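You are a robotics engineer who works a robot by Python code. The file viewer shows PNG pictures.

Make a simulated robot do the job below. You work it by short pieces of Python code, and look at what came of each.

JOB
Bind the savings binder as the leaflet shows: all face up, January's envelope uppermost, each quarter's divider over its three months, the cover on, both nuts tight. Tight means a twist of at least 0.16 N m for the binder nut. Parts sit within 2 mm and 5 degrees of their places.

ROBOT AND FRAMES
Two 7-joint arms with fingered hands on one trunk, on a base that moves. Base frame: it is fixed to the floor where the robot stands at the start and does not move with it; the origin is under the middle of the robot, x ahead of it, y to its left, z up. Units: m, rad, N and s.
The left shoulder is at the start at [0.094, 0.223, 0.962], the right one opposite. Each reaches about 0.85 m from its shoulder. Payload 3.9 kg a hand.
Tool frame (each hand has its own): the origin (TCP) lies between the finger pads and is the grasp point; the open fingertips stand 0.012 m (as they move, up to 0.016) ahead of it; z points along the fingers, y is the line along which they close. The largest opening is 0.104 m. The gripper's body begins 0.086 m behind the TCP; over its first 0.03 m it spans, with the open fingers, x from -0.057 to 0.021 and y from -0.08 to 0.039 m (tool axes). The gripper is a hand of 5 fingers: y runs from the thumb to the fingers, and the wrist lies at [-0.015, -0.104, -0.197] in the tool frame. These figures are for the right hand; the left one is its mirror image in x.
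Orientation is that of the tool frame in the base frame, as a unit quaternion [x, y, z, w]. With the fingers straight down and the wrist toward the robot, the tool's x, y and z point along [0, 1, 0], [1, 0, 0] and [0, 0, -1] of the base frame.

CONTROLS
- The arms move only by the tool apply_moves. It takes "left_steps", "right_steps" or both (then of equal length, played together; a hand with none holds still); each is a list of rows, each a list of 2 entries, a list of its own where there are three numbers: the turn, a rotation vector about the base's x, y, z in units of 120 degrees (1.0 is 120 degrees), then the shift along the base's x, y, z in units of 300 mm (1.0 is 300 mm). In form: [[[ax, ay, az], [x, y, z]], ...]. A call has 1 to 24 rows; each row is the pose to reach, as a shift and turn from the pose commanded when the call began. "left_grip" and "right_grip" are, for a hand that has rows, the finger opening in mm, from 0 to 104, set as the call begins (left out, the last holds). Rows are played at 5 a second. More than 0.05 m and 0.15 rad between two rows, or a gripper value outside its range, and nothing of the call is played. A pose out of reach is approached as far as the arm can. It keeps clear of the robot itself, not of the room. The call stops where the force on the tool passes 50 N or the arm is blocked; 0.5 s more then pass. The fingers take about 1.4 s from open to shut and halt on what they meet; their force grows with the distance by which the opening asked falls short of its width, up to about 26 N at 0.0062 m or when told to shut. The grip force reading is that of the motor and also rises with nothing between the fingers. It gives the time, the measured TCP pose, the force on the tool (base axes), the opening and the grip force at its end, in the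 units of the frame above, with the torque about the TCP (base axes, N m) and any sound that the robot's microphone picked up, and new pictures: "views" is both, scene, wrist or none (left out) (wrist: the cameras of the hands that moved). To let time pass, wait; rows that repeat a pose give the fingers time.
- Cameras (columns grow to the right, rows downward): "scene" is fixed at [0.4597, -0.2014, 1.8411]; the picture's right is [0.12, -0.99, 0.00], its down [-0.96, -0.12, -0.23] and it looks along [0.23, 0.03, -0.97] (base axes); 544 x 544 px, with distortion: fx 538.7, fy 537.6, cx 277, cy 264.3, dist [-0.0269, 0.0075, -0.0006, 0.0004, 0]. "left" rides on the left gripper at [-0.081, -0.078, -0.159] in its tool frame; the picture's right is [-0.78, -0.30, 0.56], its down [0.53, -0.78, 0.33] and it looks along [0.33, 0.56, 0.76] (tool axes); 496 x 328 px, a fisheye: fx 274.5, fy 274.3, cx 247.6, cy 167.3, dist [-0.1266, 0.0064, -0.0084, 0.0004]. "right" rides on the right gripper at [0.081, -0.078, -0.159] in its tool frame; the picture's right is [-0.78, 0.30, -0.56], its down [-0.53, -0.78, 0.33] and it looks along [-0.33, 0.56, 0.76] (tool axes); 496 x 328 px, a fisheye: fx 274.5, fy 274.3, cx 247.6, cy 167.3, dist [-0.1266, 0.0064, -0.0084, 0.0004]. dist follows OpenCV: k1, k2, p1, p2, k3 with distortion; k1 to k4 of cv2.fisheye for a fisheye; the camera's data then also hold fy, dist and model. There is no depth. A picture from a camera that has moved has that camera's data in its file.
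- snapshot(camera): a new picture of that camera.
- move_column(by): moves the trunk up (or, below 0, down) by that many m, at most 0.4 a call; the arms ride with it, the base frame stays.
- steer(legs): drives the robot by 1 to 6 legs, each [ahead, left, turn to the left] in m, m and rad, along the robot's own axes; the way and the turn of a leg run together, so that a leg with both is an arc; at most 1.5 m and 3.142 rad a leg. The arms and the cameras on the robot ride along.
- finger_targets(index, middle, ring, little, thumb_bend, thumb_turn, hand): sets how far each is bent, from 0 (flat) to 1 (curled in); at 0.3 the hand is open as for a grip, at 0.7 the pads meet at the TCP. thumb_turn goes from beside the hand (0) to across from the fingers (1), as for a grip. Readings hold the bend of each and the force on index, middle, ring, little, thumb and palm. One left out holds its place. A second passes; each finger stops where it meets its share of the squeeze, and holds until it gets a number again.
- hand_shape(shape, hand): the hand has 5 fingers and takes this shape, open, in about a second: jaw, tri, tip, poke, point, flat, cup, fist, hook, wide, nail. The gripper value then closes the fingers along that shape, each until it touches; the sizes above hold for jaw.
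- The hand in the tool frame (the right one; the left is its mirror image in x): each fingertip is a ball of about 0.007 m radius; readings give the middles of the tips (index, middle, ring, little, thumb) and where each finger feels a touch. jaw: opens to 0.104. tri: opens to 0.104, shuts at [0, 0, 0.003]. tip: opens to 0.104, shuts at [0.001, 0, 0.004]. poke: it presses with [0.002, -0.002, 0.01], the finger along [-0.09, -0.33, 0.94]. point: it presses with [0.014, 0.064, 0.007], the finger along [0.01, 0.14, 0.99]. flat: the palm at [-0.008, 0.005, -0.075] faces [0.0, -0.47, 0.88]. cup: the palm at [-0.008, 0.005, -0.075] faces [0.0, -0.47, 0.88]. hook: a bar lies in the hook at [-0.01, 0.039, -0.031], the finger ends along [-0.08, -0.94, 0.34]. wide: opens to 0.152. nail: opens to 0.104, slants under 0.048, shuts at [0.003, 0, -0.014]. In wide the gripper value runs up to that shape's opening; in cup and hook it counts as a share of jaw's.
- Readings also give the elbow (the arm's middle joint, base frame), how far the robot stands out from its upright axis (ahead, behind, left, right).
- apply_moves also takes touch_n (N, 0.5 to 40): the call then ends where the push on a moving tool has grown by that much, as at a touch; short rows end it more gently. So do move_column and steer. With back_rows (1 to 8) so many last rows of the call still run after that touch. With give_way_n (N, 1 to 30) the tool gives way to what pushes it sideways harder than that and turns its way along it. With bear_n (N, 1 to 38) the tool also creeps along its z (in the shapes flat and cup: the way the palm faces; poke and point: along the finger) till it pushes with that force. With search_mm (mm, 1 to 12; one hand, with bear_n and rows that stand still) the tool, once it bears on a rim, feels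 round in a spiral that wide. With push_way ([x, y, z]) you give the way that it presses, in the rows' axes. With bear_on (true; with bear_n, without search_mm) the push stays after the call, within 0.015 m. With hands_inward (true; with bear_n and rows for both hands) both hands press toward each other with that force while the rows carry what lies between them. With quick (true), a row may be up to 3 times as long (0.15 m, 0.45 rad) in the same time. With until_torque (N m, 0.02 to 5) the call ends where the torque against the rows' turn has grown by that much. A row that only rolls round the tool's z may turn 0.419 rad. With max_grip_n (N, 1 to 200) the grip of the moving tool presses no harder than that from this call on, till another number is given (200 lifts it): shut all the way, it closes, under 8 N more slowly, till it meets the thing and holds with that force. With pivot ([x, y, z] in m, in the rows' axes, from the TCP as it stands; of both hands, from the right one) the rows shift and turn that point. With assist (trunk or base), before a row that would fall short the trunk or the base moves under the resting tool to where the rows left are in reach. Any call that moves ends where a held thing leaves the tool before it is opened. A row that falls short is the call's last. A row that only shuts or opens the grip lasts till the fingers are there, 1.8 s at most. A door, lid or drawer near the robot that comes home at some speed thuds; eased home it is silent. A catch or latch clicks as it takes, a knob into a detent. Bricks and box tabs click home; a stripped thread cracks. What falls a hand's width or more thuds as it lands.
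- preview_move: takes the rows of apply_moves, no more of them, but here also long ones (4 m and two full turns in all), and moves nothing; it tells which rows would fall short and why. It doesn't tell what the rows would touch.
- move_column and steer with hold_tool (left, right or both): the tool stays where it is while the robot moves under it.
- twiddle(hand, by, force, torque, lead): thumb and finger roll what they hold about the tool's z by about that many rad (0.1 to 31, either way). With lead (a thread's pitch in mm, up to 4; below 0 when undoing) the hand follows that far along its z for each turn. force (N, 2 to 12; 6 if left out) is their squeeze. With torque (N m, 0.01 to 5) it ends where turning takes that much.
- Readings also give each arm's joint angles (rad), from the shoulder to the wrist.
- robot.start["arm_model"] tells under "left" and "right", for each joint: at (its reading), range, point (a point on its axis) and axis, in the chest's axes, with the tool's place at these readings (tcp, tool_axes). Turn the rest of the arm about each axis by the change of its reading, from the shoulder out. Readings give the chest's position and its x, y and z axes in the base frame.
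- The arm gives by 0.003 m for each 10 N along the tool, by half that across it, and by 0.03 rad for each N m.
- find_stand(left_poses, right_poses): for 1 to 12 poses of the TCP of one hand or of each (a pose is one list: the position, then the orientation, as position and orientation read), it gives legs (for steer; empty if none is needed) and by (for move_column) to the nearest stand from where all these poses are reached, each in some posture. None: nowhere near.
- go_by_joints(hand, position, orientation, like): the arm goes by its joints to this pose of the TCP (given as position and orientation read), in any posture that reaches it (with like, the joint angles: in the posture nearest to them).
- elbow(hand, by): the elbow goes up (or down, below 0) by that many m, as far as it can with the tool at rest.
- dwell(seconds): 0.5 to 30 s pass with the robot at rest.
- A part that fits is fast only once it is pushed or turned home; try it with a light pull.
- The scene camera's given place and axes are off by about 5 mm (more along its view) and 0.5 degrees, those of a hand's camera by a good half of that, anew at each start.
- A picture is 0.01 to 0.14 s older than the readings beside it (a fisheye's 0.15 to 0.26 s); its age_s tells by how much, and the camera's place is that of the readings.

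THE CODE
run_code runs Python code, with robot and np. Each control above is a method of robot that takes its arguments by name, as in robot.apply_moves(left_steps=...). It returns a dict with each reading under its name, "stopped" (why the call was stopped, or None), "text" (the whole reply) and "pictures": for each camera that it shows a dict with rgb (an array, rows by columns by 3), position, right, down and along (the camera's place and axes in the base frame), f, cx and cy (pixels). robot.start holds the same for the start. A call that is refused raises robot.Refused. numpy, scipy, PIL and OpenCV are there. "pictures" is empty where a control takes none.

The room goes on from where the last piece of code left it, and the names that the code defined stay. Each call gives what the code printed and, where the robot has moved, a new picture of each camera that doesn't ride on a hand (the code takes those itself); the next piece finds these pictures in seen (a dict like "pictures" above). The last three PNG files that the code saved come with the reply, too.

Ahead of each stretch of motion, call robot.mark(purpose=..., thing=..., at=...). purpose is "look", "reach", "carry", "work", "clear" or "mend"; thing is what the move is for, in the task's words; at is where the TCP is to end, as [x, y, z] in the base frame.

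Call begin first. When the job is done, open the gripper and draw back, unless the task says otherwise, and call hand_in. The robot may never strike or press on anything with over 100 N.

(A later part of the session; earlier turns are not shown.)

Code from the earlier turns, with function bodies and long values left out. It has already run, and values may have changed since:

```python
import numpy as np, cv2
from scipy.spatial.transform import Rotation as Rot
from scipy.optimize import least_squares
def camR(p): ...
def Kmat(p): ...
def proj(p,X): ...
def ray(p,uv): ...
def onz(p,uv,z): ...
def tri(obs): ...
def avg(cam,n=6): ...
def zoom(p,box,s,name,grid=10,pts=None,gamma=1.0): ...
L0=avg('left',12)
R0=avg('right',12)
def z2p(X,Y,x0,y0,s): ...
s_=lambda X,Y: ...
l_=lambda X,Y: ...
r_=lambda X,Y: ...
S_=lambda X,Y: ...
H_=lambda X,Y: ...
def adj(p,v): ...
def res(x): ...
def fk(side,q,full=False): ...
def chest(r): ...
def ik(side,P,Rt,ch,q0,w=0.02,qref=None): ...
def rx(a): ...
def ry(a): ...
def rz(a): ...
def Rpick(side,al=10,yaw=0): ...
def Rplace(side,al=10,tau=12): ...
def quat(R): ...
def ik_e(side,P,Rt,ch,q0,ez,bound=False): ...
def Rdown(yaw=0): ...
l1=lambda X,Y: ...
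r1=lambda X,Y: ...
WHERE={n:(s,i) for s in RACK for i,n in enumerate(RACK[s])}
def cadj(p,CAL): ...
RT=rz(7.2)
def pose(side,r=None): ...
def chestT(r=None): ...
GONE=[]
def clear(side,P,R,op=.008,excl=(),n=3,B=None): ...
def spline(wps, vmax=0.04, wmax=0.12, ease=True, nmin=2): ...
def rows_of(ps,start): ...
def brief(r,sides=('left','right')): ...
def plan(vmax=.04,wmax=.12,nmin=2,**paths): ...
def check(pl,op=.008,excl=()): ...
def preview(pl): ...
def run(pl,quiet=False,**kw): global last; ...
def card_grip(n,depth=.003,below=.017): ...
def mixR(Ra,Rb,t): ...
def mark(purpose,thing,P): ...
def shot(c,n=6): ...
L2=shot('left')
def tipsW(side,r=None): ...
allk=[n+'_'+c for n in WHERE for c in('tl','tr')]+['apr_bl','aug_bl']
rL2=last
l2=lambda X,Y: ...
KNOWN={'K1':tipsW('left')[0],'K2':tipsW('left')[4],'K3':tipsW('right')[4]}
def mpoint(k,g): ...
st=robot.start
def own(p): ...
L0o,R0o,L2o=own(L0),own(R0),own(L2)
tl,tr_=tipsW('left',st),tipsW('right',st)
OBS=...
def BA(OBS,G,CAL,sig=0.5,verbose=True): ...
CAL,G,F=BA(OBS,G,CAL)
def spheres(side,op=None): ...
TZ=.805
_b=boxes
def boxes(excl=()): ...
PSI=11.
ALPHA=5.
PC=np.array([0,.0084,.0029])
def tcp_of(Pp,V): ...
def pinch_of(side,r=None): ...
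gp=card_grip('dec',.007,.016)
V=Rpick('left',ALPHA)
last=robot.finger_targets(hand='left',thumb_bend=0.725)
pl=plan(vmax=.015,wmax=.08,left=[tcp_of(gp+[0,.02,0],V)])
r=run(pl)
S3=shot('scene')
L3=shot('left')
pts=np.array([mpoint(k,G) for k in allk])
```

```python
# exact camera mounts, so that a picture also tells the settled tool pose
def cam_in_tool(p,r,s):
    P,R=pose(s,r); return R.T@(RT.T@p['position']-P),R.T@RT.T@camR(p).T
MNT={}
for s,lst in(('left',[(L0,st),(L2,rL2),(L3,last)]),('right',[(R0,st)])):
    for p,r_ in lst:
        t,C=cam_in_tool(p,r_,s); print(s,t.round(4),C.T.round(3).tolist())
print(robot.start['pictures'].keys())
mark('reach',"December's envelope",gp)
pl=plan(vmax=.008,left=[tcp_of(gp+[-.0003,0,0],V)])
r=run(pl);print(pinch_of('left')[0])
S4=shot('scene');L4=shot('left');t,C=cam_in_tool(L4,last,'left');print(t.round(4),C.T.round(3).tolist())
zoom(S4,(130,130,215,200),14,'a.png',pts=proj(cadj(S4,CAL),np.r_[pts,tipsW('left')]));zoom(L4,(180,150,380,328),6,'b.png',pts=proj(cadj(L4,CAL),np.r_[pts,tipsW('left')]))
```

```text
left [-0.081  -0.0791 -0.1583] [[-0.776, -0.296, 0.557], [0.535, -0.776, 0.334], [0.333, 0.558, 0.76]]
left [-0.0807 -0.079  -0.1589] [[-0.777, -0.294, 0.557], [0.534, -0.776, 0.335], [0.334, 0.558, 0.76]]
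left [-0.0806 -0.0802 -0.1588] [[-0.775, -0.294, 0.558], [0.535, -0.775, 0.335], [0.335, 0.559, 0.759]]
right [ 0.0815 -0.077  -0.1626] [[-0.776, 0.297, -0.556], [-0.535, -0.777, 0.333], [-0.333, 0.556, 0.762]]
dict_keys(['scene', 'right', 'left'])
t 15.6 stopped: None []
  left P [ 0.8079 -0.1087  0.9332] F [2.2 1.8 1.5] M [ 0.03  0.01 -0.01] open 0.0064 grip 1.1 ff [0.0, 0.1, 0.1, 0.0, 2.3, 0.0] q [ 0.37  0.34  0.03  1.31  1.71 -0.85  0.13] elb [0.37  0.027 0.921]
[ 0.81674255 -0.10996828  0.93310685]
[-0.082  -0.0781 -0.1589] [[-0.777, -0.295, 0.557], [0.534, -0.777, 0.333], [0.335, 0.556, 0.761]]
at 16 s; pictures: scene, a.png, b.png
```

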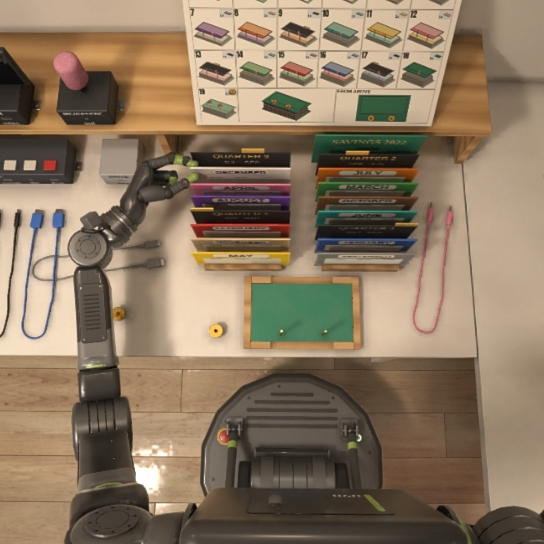

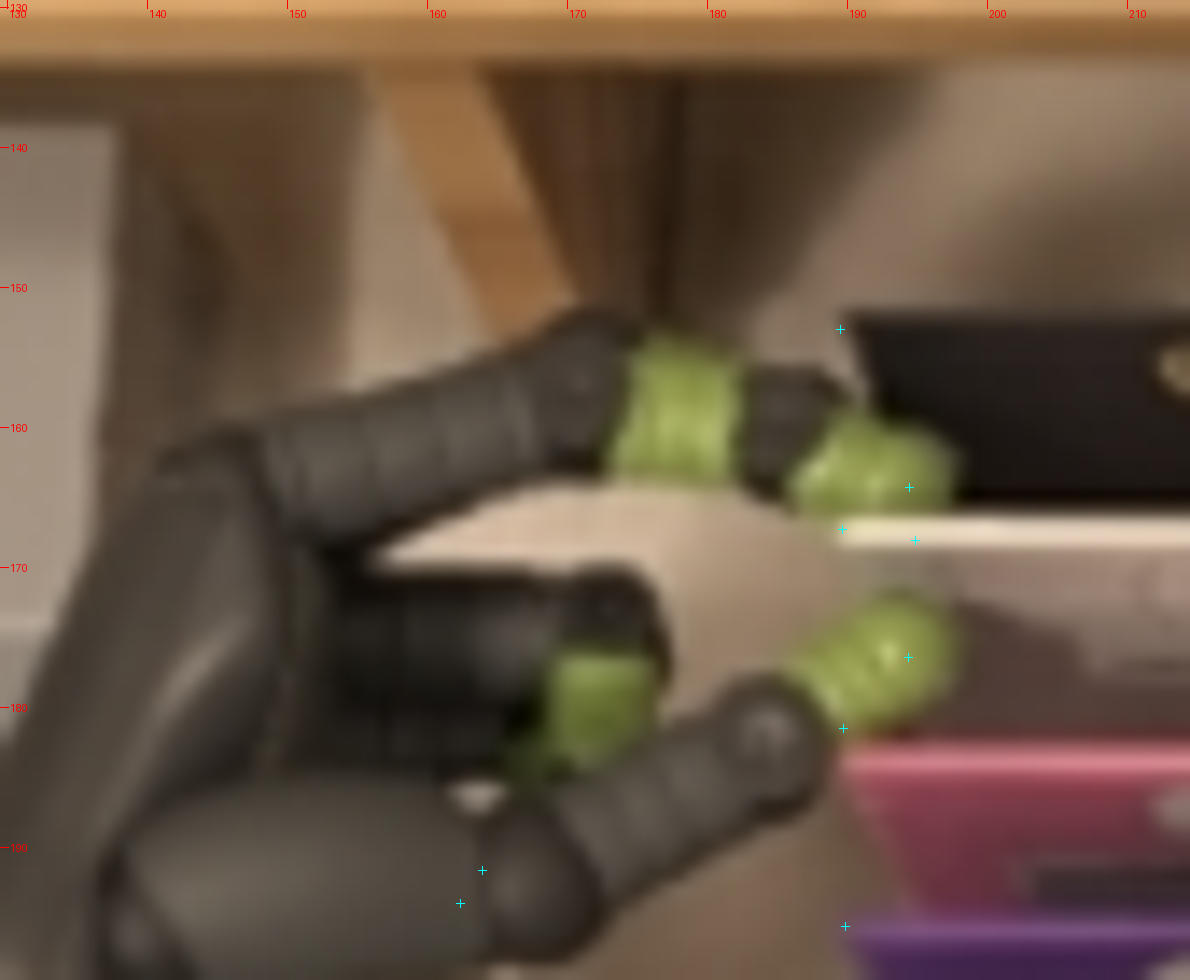

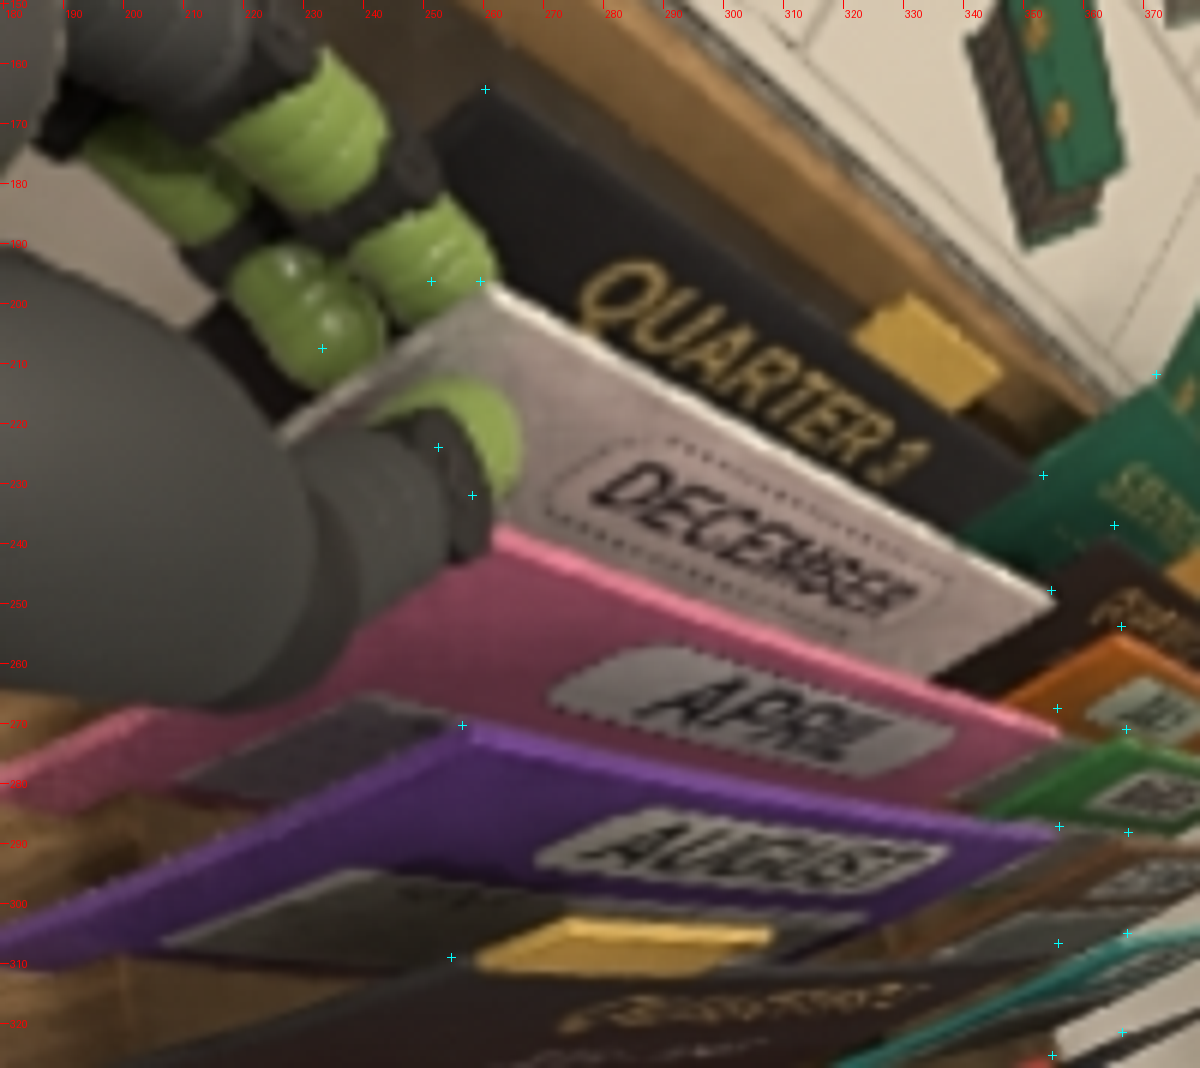

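```python
r=robot.finger_targets(hand='left',index=0.67,middle=0.66,thumb_bend=0.775); last=r
brief(r,('left',));print(r['left_fingertips'],r['left_bend']);print([ (k,r[k]) for k in r if 'touch' in k])
S4=shot('scene');L4=shot('left');t,C=cam_in_tool(L4,last,'left');print(t.round(4),C.T.round(3).tolist())
zoom(S4,(130,130,300,200),8,'a.png',pts=proj(cadj(S4,CAL),np.r_[pts,tipsW('left')]));zoom(L4,(180,150,380,328),6,'b.png',pts=proj(cadj(L4,CAL),np.r_[pts,tipsW('left')]))
```

```text
t 16.7 stopped: None []
  left P [ 0.8081 -0.1093  0.9338] F [ 1.4 -0.3 -0.4] M [-0.02 -0.08  0.05] open 0.0 grip 10.5 ff [3.7, 7.9, 0.0, 0.0, 10.1, 0.0] q [ 0.37  0.34  0.03  1.31  1.71 -0.85  0.13] elb [0.37  0.027 0.921]
[[-0.0059, 0.0133, 0.0059], [0.0115, 0.0131, 0.0039], [0.0243, -0.0121, -0.0582], [0.0349, -0.0121, -0.0623], [-0.0016, 0.0005, -0.0013]] [0.64, 0.65, 0.97, 0.97, 0.74, 1.0]
[('left_touch', [[-0.0058, 0.008, 0.0043], [0.0104, 0.0095, 0.0031], None, None, [-0.0023, 0.0059, 0.0001]])]
[-0.0806 -0.0788 -0.1592] [[-0.777, -0.294, 0.556], [0.534, -0.777, 0.334], [0.334, 0.557, 0.761]]
at 17 s; pictures: scene, a.png, b.png
```

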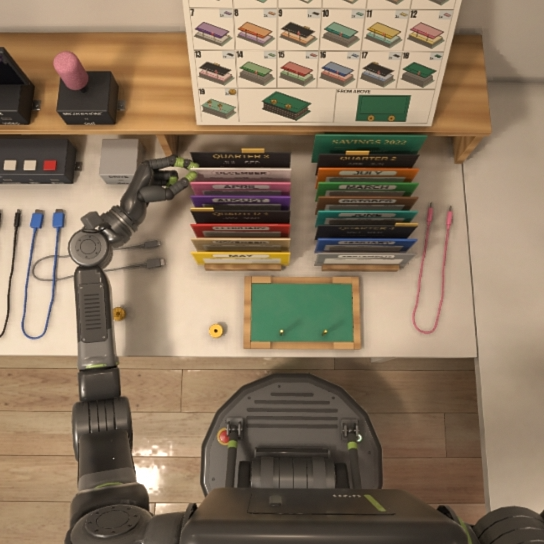

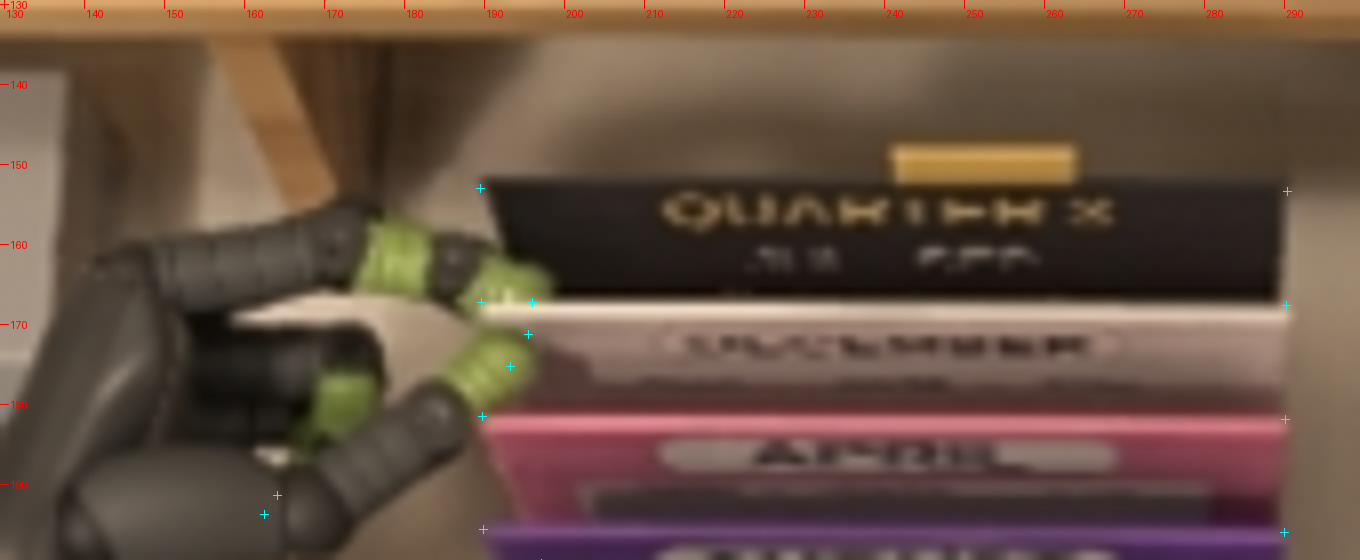

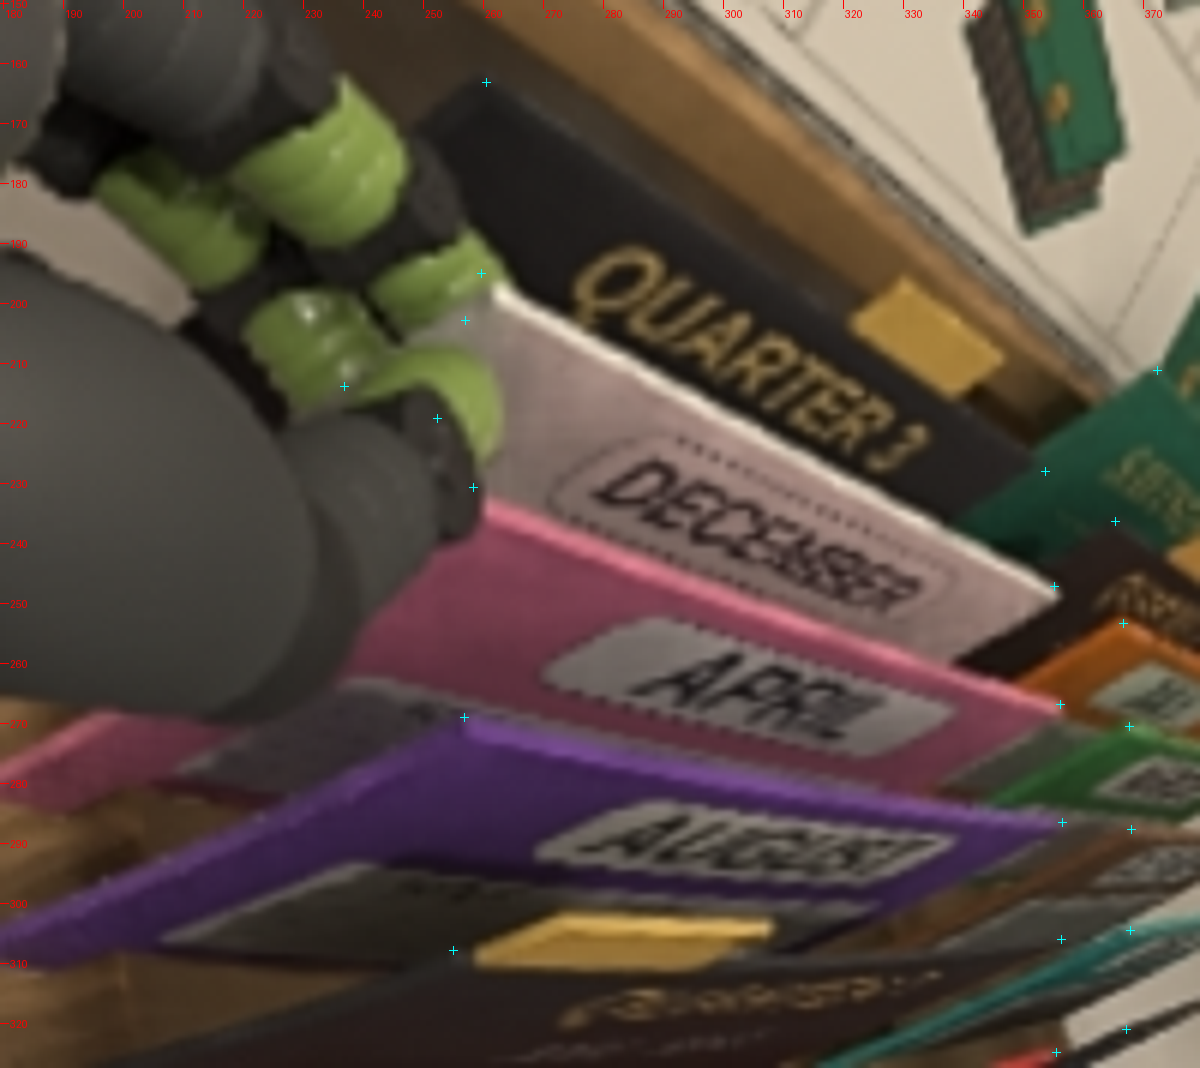

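```python
mark('carry',"December's envelope",[.6,-.224,.85])
P,R=pose('left')
pl=plan(vmax=.02,left=[(P+[0,0,.105],R)])
r=run(pl);print(r['left_fingertips'],r['left_touch'])
S5=shot('scene');L5=shot('left')
zoom(S5,(110,90,330,250),6,'a.png');zoom(L5,(150,120,450,328),5,'b.png')
```

```text
t 18.3 stopped: None []
  left P [ 0.8089 -0.108   1.0386] F [ 0.  -0.4 -0.6] M [ 0.01 -0.02  0.01] open 0.0 grip 10.8 ff [5.3, 5.2, 0.0, 0.1, 10.2, 0.1] q [ 0.44  0.46 -0.02  1.54  1.57 -0.83  0.53] elb [0.381 0.064 0.944]
[[-0.0061, 0.0135, 0.0051], [0.0108, 0.009, 0.0021], [0.0243, -0.0121, -0.0582], [0.0349, -0.0121, -0.0623], [-0.0037, 0.0006, -0.0013]] [[-0.007, 0.0094, 0.0041], [0.0093, 0.0038, 0.0005], None, None, [-0.0025, 0.0049, -0.0005]]
at 18 s; pictures: scene, a.png, b.png
```

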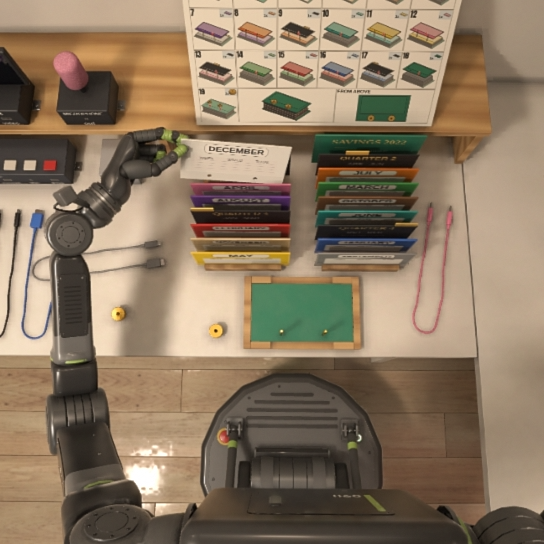

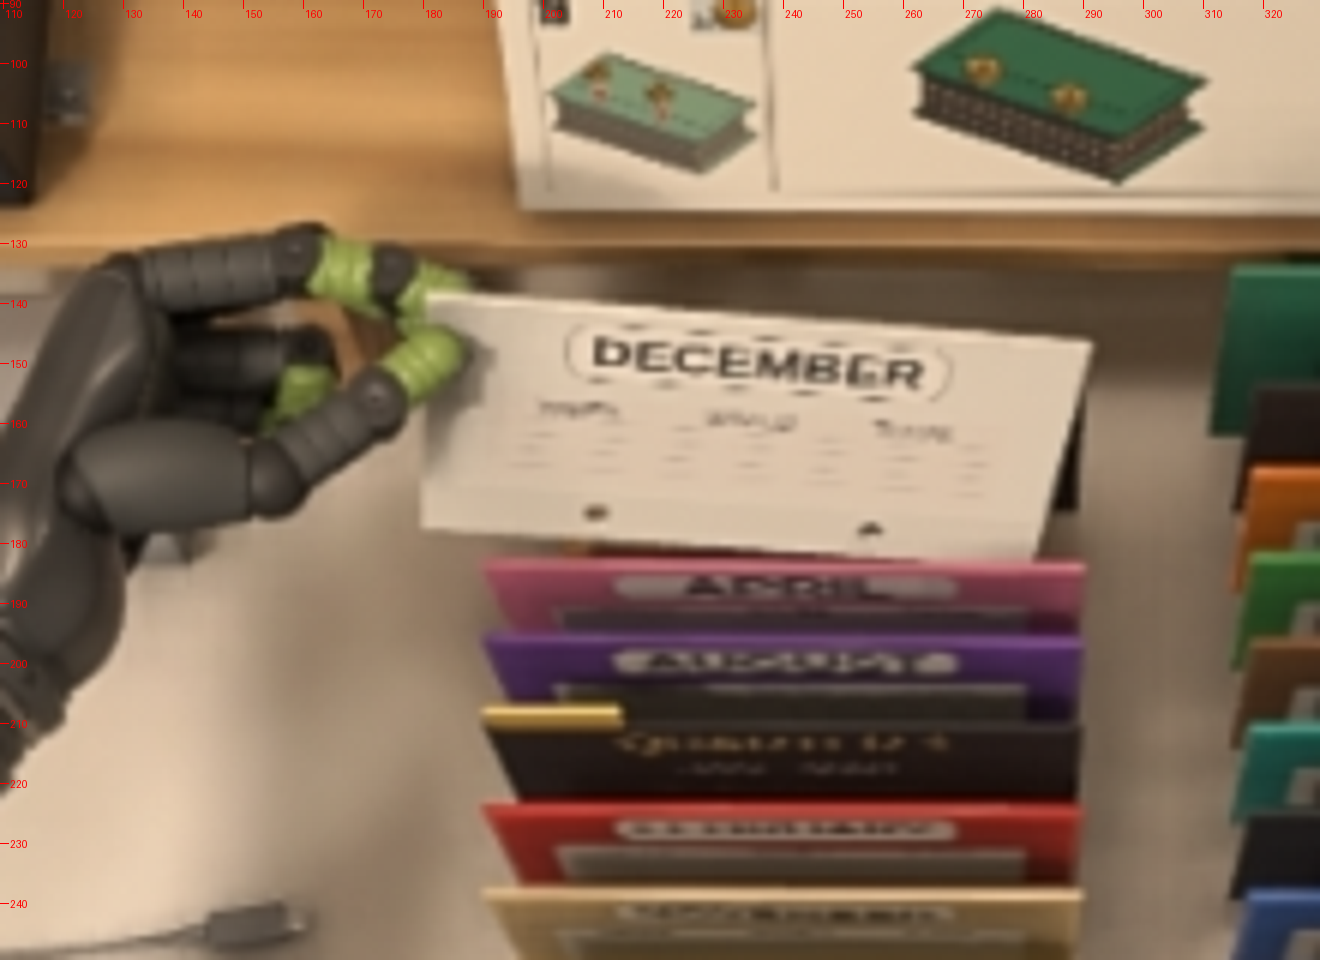

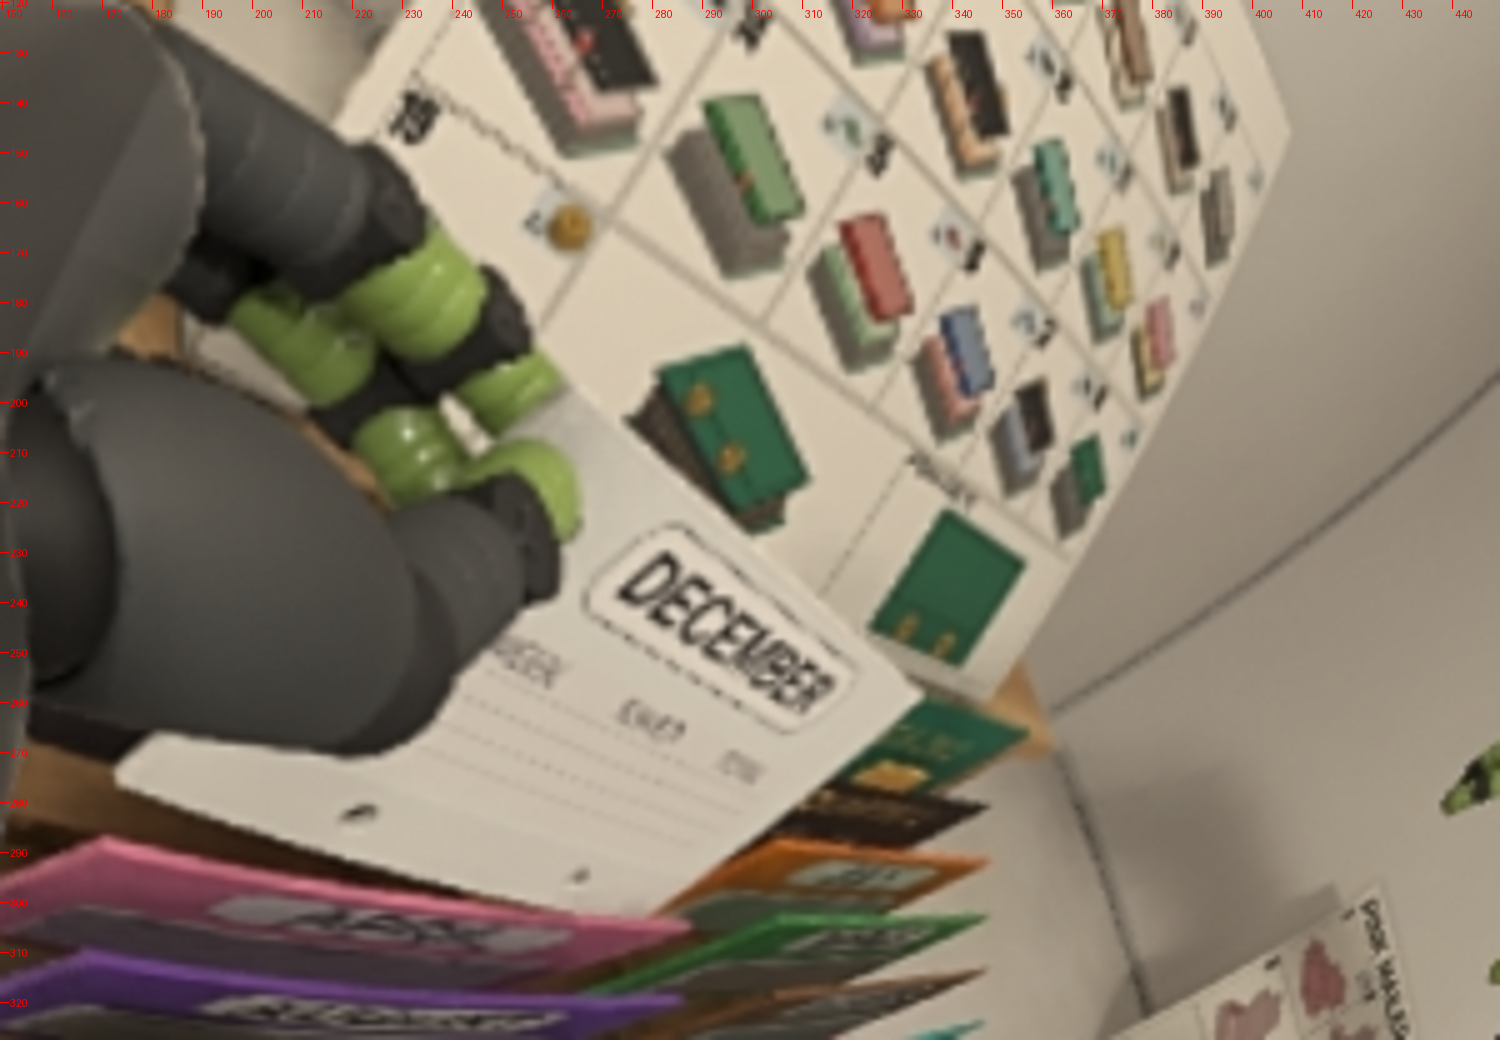

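```python
# card frame: u right, v up (to the title), n out of the face; origin midway between the holes, on the face
CW,CH,HV=.180,.095,.011
def cpt(k,W=.18,H=.095,hv=.011):
    return np.array({'tl':(-W/2,H-hv,0),'tr':(W/2,H-hv,0),'bl':(-W/2,-hv,0),'br':(W/2,-hv,0),'hl':(-.04,0,0),'hr':(.04,0,0)}[k],float)
RUP=np.array([[0,-1,0],[0,0,1],[-1,0,0.]]).T
RFLAT=ry(90)@RUP
def fitpts(obs,c0,R0_,fit_hv=False):
    def f(x):
        R=Rot.from_rotvec(x[3:6]).as_matrix()@R0_
        return np.concatenate([proj(cadj(p,CAL),RT@(c0+x[:3]+R@cpt(k,hv=x[6])))[0]-uv for k,p,uv in obs]+[[(x[6]-HV)*(10 if fit_hv else 1e5)]])
    s=least_squares(f,np.r_[np.zeros(6),HV]); print('res',s.fun.round(1),'hv',s.x[6].round(4))
    return c0+s.x[:3],Rot.from_rotvec(s.x[3:6]).as_matrix()@R0_
a=lambda X,Y:z2p(X,Y,110,90,6);b=lambda X,Y:z2p(X,Y,150,120,5)
c,Rc=fitpts([('tl',S5,a(427,294)),('tr',S5,a(1093,344)),('bl',S5,a(420,526)),('hl',S5,a(595,513)),('hr',S5,a(870,530)),('tl',L5,b(560,373)),('tr',L5,b(923,690)),('bl',L5,b(116,778)),('hl',L5,b(360,814)),('hr',L5,b(580,876))],np.array([.81,-.19,.97]),RUP,True)
print(c,np.degrees(Rot.from_matrix(Rc@RUP.T).as_rotvec()))
for k in('tl','tr','bl','br'):print(k,(c+Rc@cpt(k)).round(4))
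print('tips in card',((tipsW('left')@RT-c)@Rc).round(4))
```

```text
res [-0.2 -0.6 -0.4 -0.5  0.5  0.   0.5 -0.4  0.4 -0.2  0.5 -0.1  0.2  0.3 -0.9  0.6 -0.1 -0.1 -0.1  0.4  0. ] hv 0.0119
[ 0.79577195 -0.18059333  0.96221931] [ 9.38179232 18.49671561  1.59567373]
tl [ 0.8224 -0.1049  1.0556]
tr [ 0.8226 -0.2824  1.026 ]
bl [ 0.7922 -0.0901  0.9667]
br [ 0.7924 -0.2677  0.9371]
tips in card [[-0.0822  0.0748 -0.0039]
 [-0.0829  0.0571 -0.0046]
 [-0.1368  0.0298  0.0202]
 [-0.1399  0.0192  0.0174]
 [-0.0858  0.0678  0.0084]]
at 18 s; pictures: none, as the robot has not moved
```

```python
r=robot.finger_targets(hand='left',index=0.71); last=r
brief(r,('left',));print(r['left_fingertips'],r['left_bend'],r['left_touch'])
S6=shot('scene');L6=shot('left')
zoom(S6,(110,90,330,250),6,'a.png');zoom(L6,(150,120,450,328),5,'b.png')
```

```text
t 19.2 stopped: None []
  left P [ 0.8091 -0.1079  1.0383] F [ 0.9  1.2 -0.5] M [-0.   -0.03 -0.01] open 0.0 grip 7.5 ff [5.8, 1.5, 0.0, 0.0, 7.3, 0.0] q [ 0.44  0.46 -0.02  1.54  1.57 -0.83  0.53] elb [0.381 0.064 0.944]
[[-0.0072, 0.0117, 0.0053], [0.0111, 0.017, 0.0045], [0.0243, -0.0121, -0.0582], [0.0349, -0.0121, -0.0623], [-0.0023, 0.0014, -0.0021]] [0.64, 0.61, 0.97, 0.97, 0.75, 1.0] [[-0.0052, 0.0094, 0.0013], [0.012, 0.0121, 0.0031], None, None, [-0.0027, 0.0073, 0.0014]]
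at 20 s; pictures: scene, a.png, b.png
```

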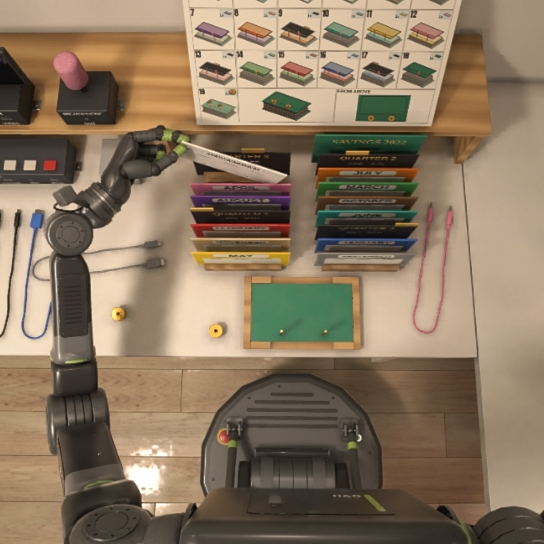

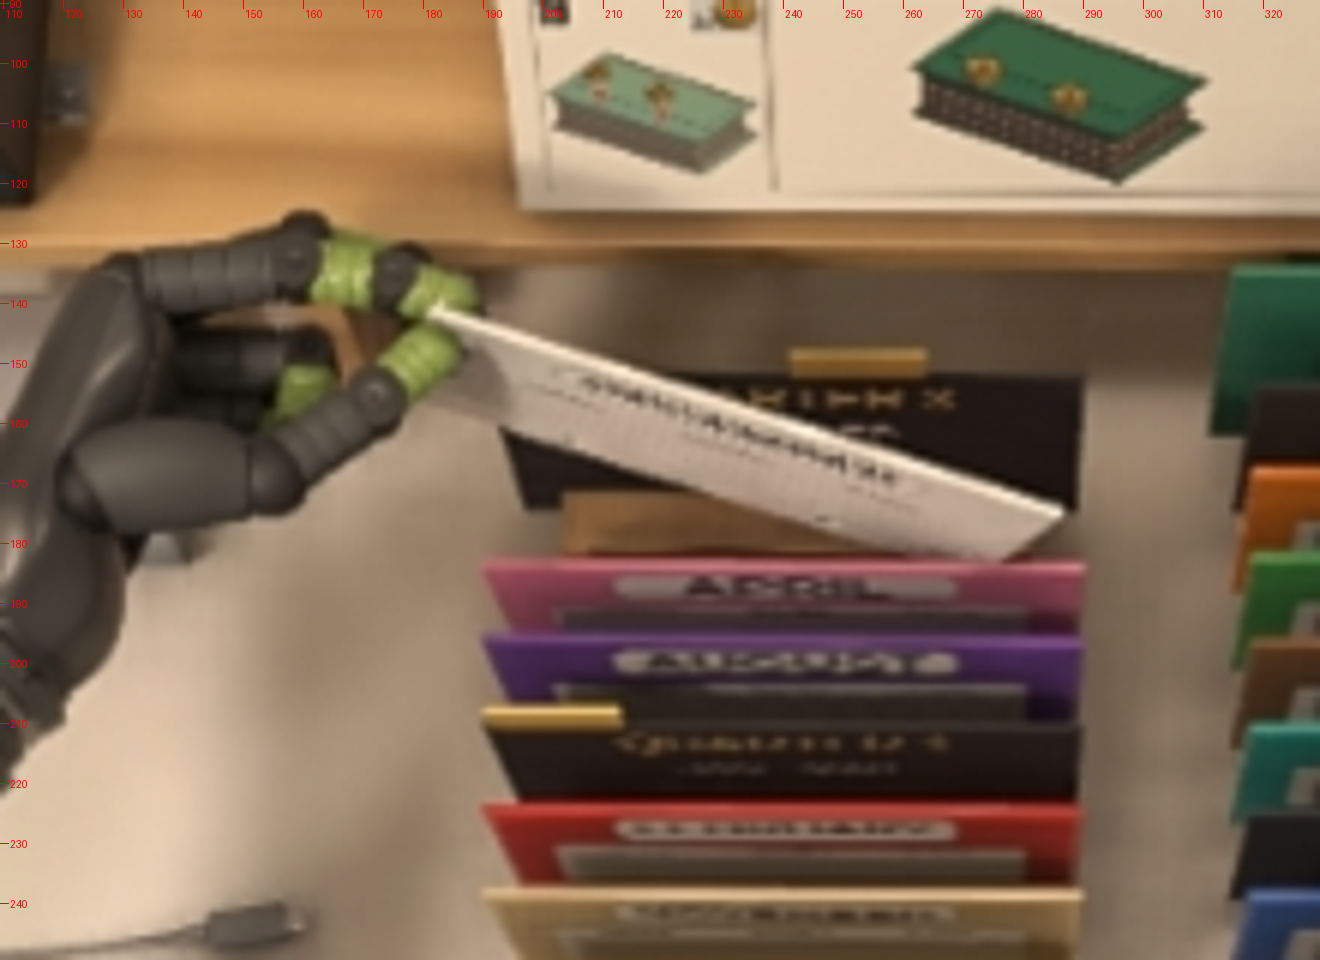

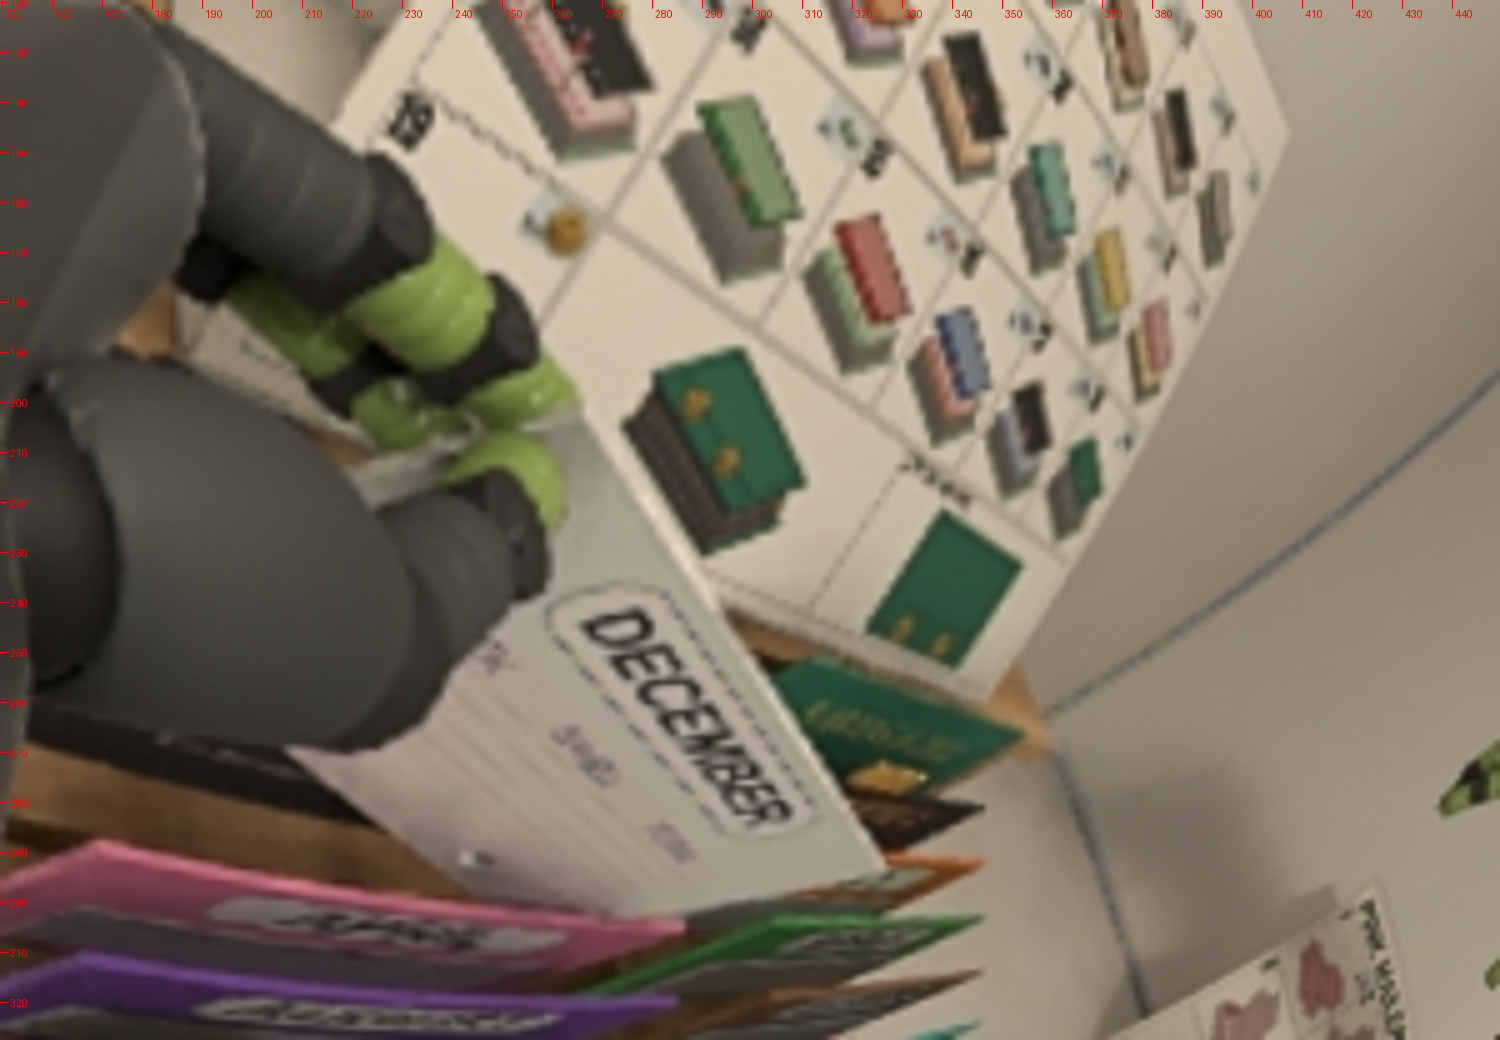

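```python
HV=.012
def cpt(k,W=.18,H=.095,hv=.012):
    return np.array({'tl':(-W/2,H-hv,0),'tr':(W/2,H-hv,0),'bl':(-W/2,-hv,0),'br':(W/2,-hv,0),'hl':(-.04,0,0),'hr':(.04,0,0)}[k],float)
c,Rc=fitpts([('tl',S6,a(430,314)),('tr',S6,a(1064,518)),('hl',S6,a(567,441)),('hr',S6,a(826,520)),('tl',L6,b(577,408)),('tr',L6,b(884,866)),('hr',L6,b(474,858))],c,RUP)
print(c,np.degrees(Rot.from_matrix(Rc@RUP.T).as_rotvec()))
for k in('tl','tr','bl','br'):print(k,(c+Rc@cpt(k)).round(4))
print('tips in card',((tipsW('left')@RT-c)@Rc).round(4))
print(last['text'])
```

```text
res [-0.5 -0.4 -0.8 -0.9  0.5 -0.2  0.4  0.1  0.2  0.2 -0.3  0.5  0.2  0.3 -0. ] hv 0.012
[ 0.81336169 -0.16859589  0.94992932] [ 15.95544005  -8.77595373 -12.6082938 ]
tl [ 0.8159 -0.1054  1.0547]
tr [ 0.781  -0.2742  1.0028]
bl [ 0.8329 -0.0811  0.9645]
br [ 0.7981 -0.2499  0.9126]
tips in card [[-0.0827  0.0745 -0.0058]
 [-0.0816  0.0556 -0.0077]
 [-0.1244  0.0401  0.0459]
 [-0.1259  0.0293  0.049 ]
 [-0.0845  0.0709  0.0072]]
time_s: 19.2
left_position: [0.8162, -0.0056, 1.0383]
left_orientation: [0.435, 0.592, -0.392, 0.554]
left_force: [0.7, 1.3, -0.5]
left_mean force: [-0.08, -0.04, -0.16]
left_torque: [0.0, -0.03, -0.01]
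left_opening: 0.0
left_grip_force: 7.5
left_shape: fingers
left_bend: [0.64, 0.61, 0.97, 0.97, 0.75, 1.0]
left_finger forces: [5.8, 1.5, 0.0, 0.0, 7.3, 0.0]
left_fingertips: [[-0.0072, 0.0117, 0.0053], [0.0111, 0.017, 0.0045], [0.0243, -0.0121, -0.0582], [0.0349, -0.0121, -0.0623], [-0.0023, 0.0014, -0.0021]]
left_touch: [[-0.0052, 0.0094, 0.0013], [0.012, 0.0121, 0.0031], -, -, [-0.0027, 0.0073, 0.0014]]
left_joint angles: [0.44, 0.461, -0.021, 1.538, 1.569, -0.826, 0.527]
left_elbow: [0.37, 0.1112, 0.9442]
right_position: [0.739, -0.5554, 1.15]
right_orientation: [0.665, 0.747, 0.0, -0.001]
right_force: [-0.5, 0.1, 0.0]
right_mean force: [0.05, 0.14, 0.07]
right_torque: [0.0, 0.0, 0.01]
right_opening: 0.1036
right_grip_force: 0.1
right_shape: jaw
right_bend: [0.3, 0.3, 0.3, 0.3, 0.3, 0.97]
right_finger forces: [0.0, 0.1, 0.0, 0.0, 0.0, 0.0]
right_fingertips: [[0.0064, 0.0578, 0.0029], [-0.0112, 0.0593, 0.0038], [-0.0278, 0.059, 0.0001], [-0.0425, 0.0573, -0.0184], [0.0002, -0.0596, 0.002]]
right_joint angles: [2.014, 1.29, -1.569, 2.002, -1.716, 1.405, -2.416]
right_elbow: [0.4417, -0.7919, 1.2468]
trunk travel left (down, up): [-0.318, 0.073]
robot x, y, heading: [0.2595, -0.2733, 0.117]
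stands out: [0.632, 0.356, 0.438, 0.6]
chest position: [0.2387, -0.2789, 1.2046]
chest axes: [[0.9928, 0.1178, -0.0215], [-0.1178, 0.993, 0.0006], [0.0214, 0.002, 0.9998]]
at 20 s; pictures: none, as the robot has not moved
```

```python
def inhand(side,c,Rc,r=None):
    P,R=pose(side,r); return R.T@(c-P),R.T@Rc
def tool_for(ih,c,Rc):
    R=Rc@ih[1].T; return c-R@ih[0],R
def card_of(ih,P,R): return P+R@ih[0],R@ih[1]
def checkcard(ps,ih,excl=(),W=.18,H=.095):
    B=boxes(excl); U,Vv=np.meshgrid(np.linspace(-W/2,W/2,13),np.linspace(-.012,H-.012,7)); Q=np.c_[U.ravel(),Vv.ravel(),0*U.ravel()]; out=[]
    for i,(P,R) in enumerate(ps):
        c,Rc=card_of(ih,P,R); C=Q@Rc.T+c
        out.append(min((round(float(np.linalg.norm(np.maximum(0,np.maximum(np.array(a)-C,C-np.array(b))),axis=1).min())*1000),k) for k,(a,b) in B.items() if k not in excl))
    print('card clearance',out)
GONE.append('dec')
POST=np.array([.5358,-.3072,.8676])
ih=inhand('left',c,Rc); P,R=pose('left')
Pe,Re=tool_for(ih,POST+[0,0,.06],ry(-12)@RFLAT)
pl=plan(vmax=.025,wmax=.085,left=[(P+[0,0,.045],R),(np.array([.73,-.15,1.055]),mixR(R,Re,.55)),(Pe,Re)])
check(pl);checkcard(pl['left'],ih);print(Pe);preview(pl)
```

```text
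left 21 rows; min clearance (np.float64(52.9), 'may', 1, 18) end [(np.float64(63.5), 'may', 1), (np.float64(83.9), 'nov', 0), (np.float64(99.8), 'tray', 7)]
card clearance [(3, 'apr'), (13, 'apr'), (16, 'apr'), (16, 'apr'), (18, 'apr'), (24, 'aug'), (28, 'aug'), (28, 'q1'), (40, 'q1'), (53, 'feb'), (63, 'nov'), (71, 'nov'), (76, 'may'), (81, 'may'), (84, 'may'), (88, 'may'), (87, 'may'), (83, 'may'), (75, 'may'), (70, 'may'), (71, 'may')]
[ 0.60188578 -0.22559618  0.94976011]
every row is in reach
left fingertips at the last pose, as now bent (base frame): [[0.633, -0.147, 0.937], [0.616, -0.152, 0.933], [0.585, -0.112, 0.983], [0.573, -0.112, 0.983], [0.627, -0.147, 0.95]]
at 20 s; pictures: scene
```

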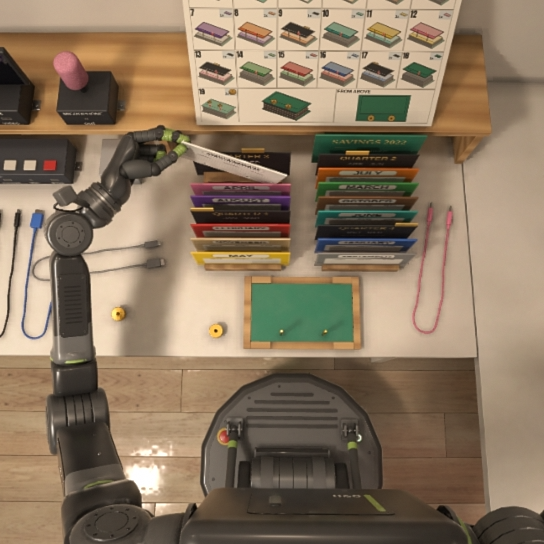

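```python
pl=plan(vmax=.025,wmax=.085,left=[(P+[0,0,.055],R),(np.array([.73,-.15,1.065]),mixR(R,Re,.55)),(Pe,Re)])
r=run(pl);print(r['left_fingertips'],r['left_touch'])
S7=shot('scene');L7=shot('left')
zoom(S7,(170,240,390,370),6,'a.png');zoom(L7,(130,100,430,328),5,'b.png')
```

```text
t 24.6 stopped: None []
  left P [ 0.5999 -0.2266  0.951 ] F [ 0.6 -0.9 -0.7] M [ 0.02 -0.02 -0.01] open 0.0 grip 7.8 ff [5.4, 2.0, 0.0, 0.1, 7.2, 0.1] q [ 0.4   0.55 -0.39  2.22  1.06 -1.72  2.67] elb [0.368 0.079 0.947]
[[-0.0072, 0.0132, 0.0052], [0.0115, 0.0157, 0.0051], [0.0243, -0.0121, -0.0582], [0.0349, -0.0121, -0.0623], [-0.0023, 0.002, -0.0008]] [[-0.0064, 0.0084, 0.004], [0.0118, 0.0102, 0.0032], None, None, [-0.0031, 0.0069, 0.0017]]
at 25 s; pictures: scene, a.png, b.png
```

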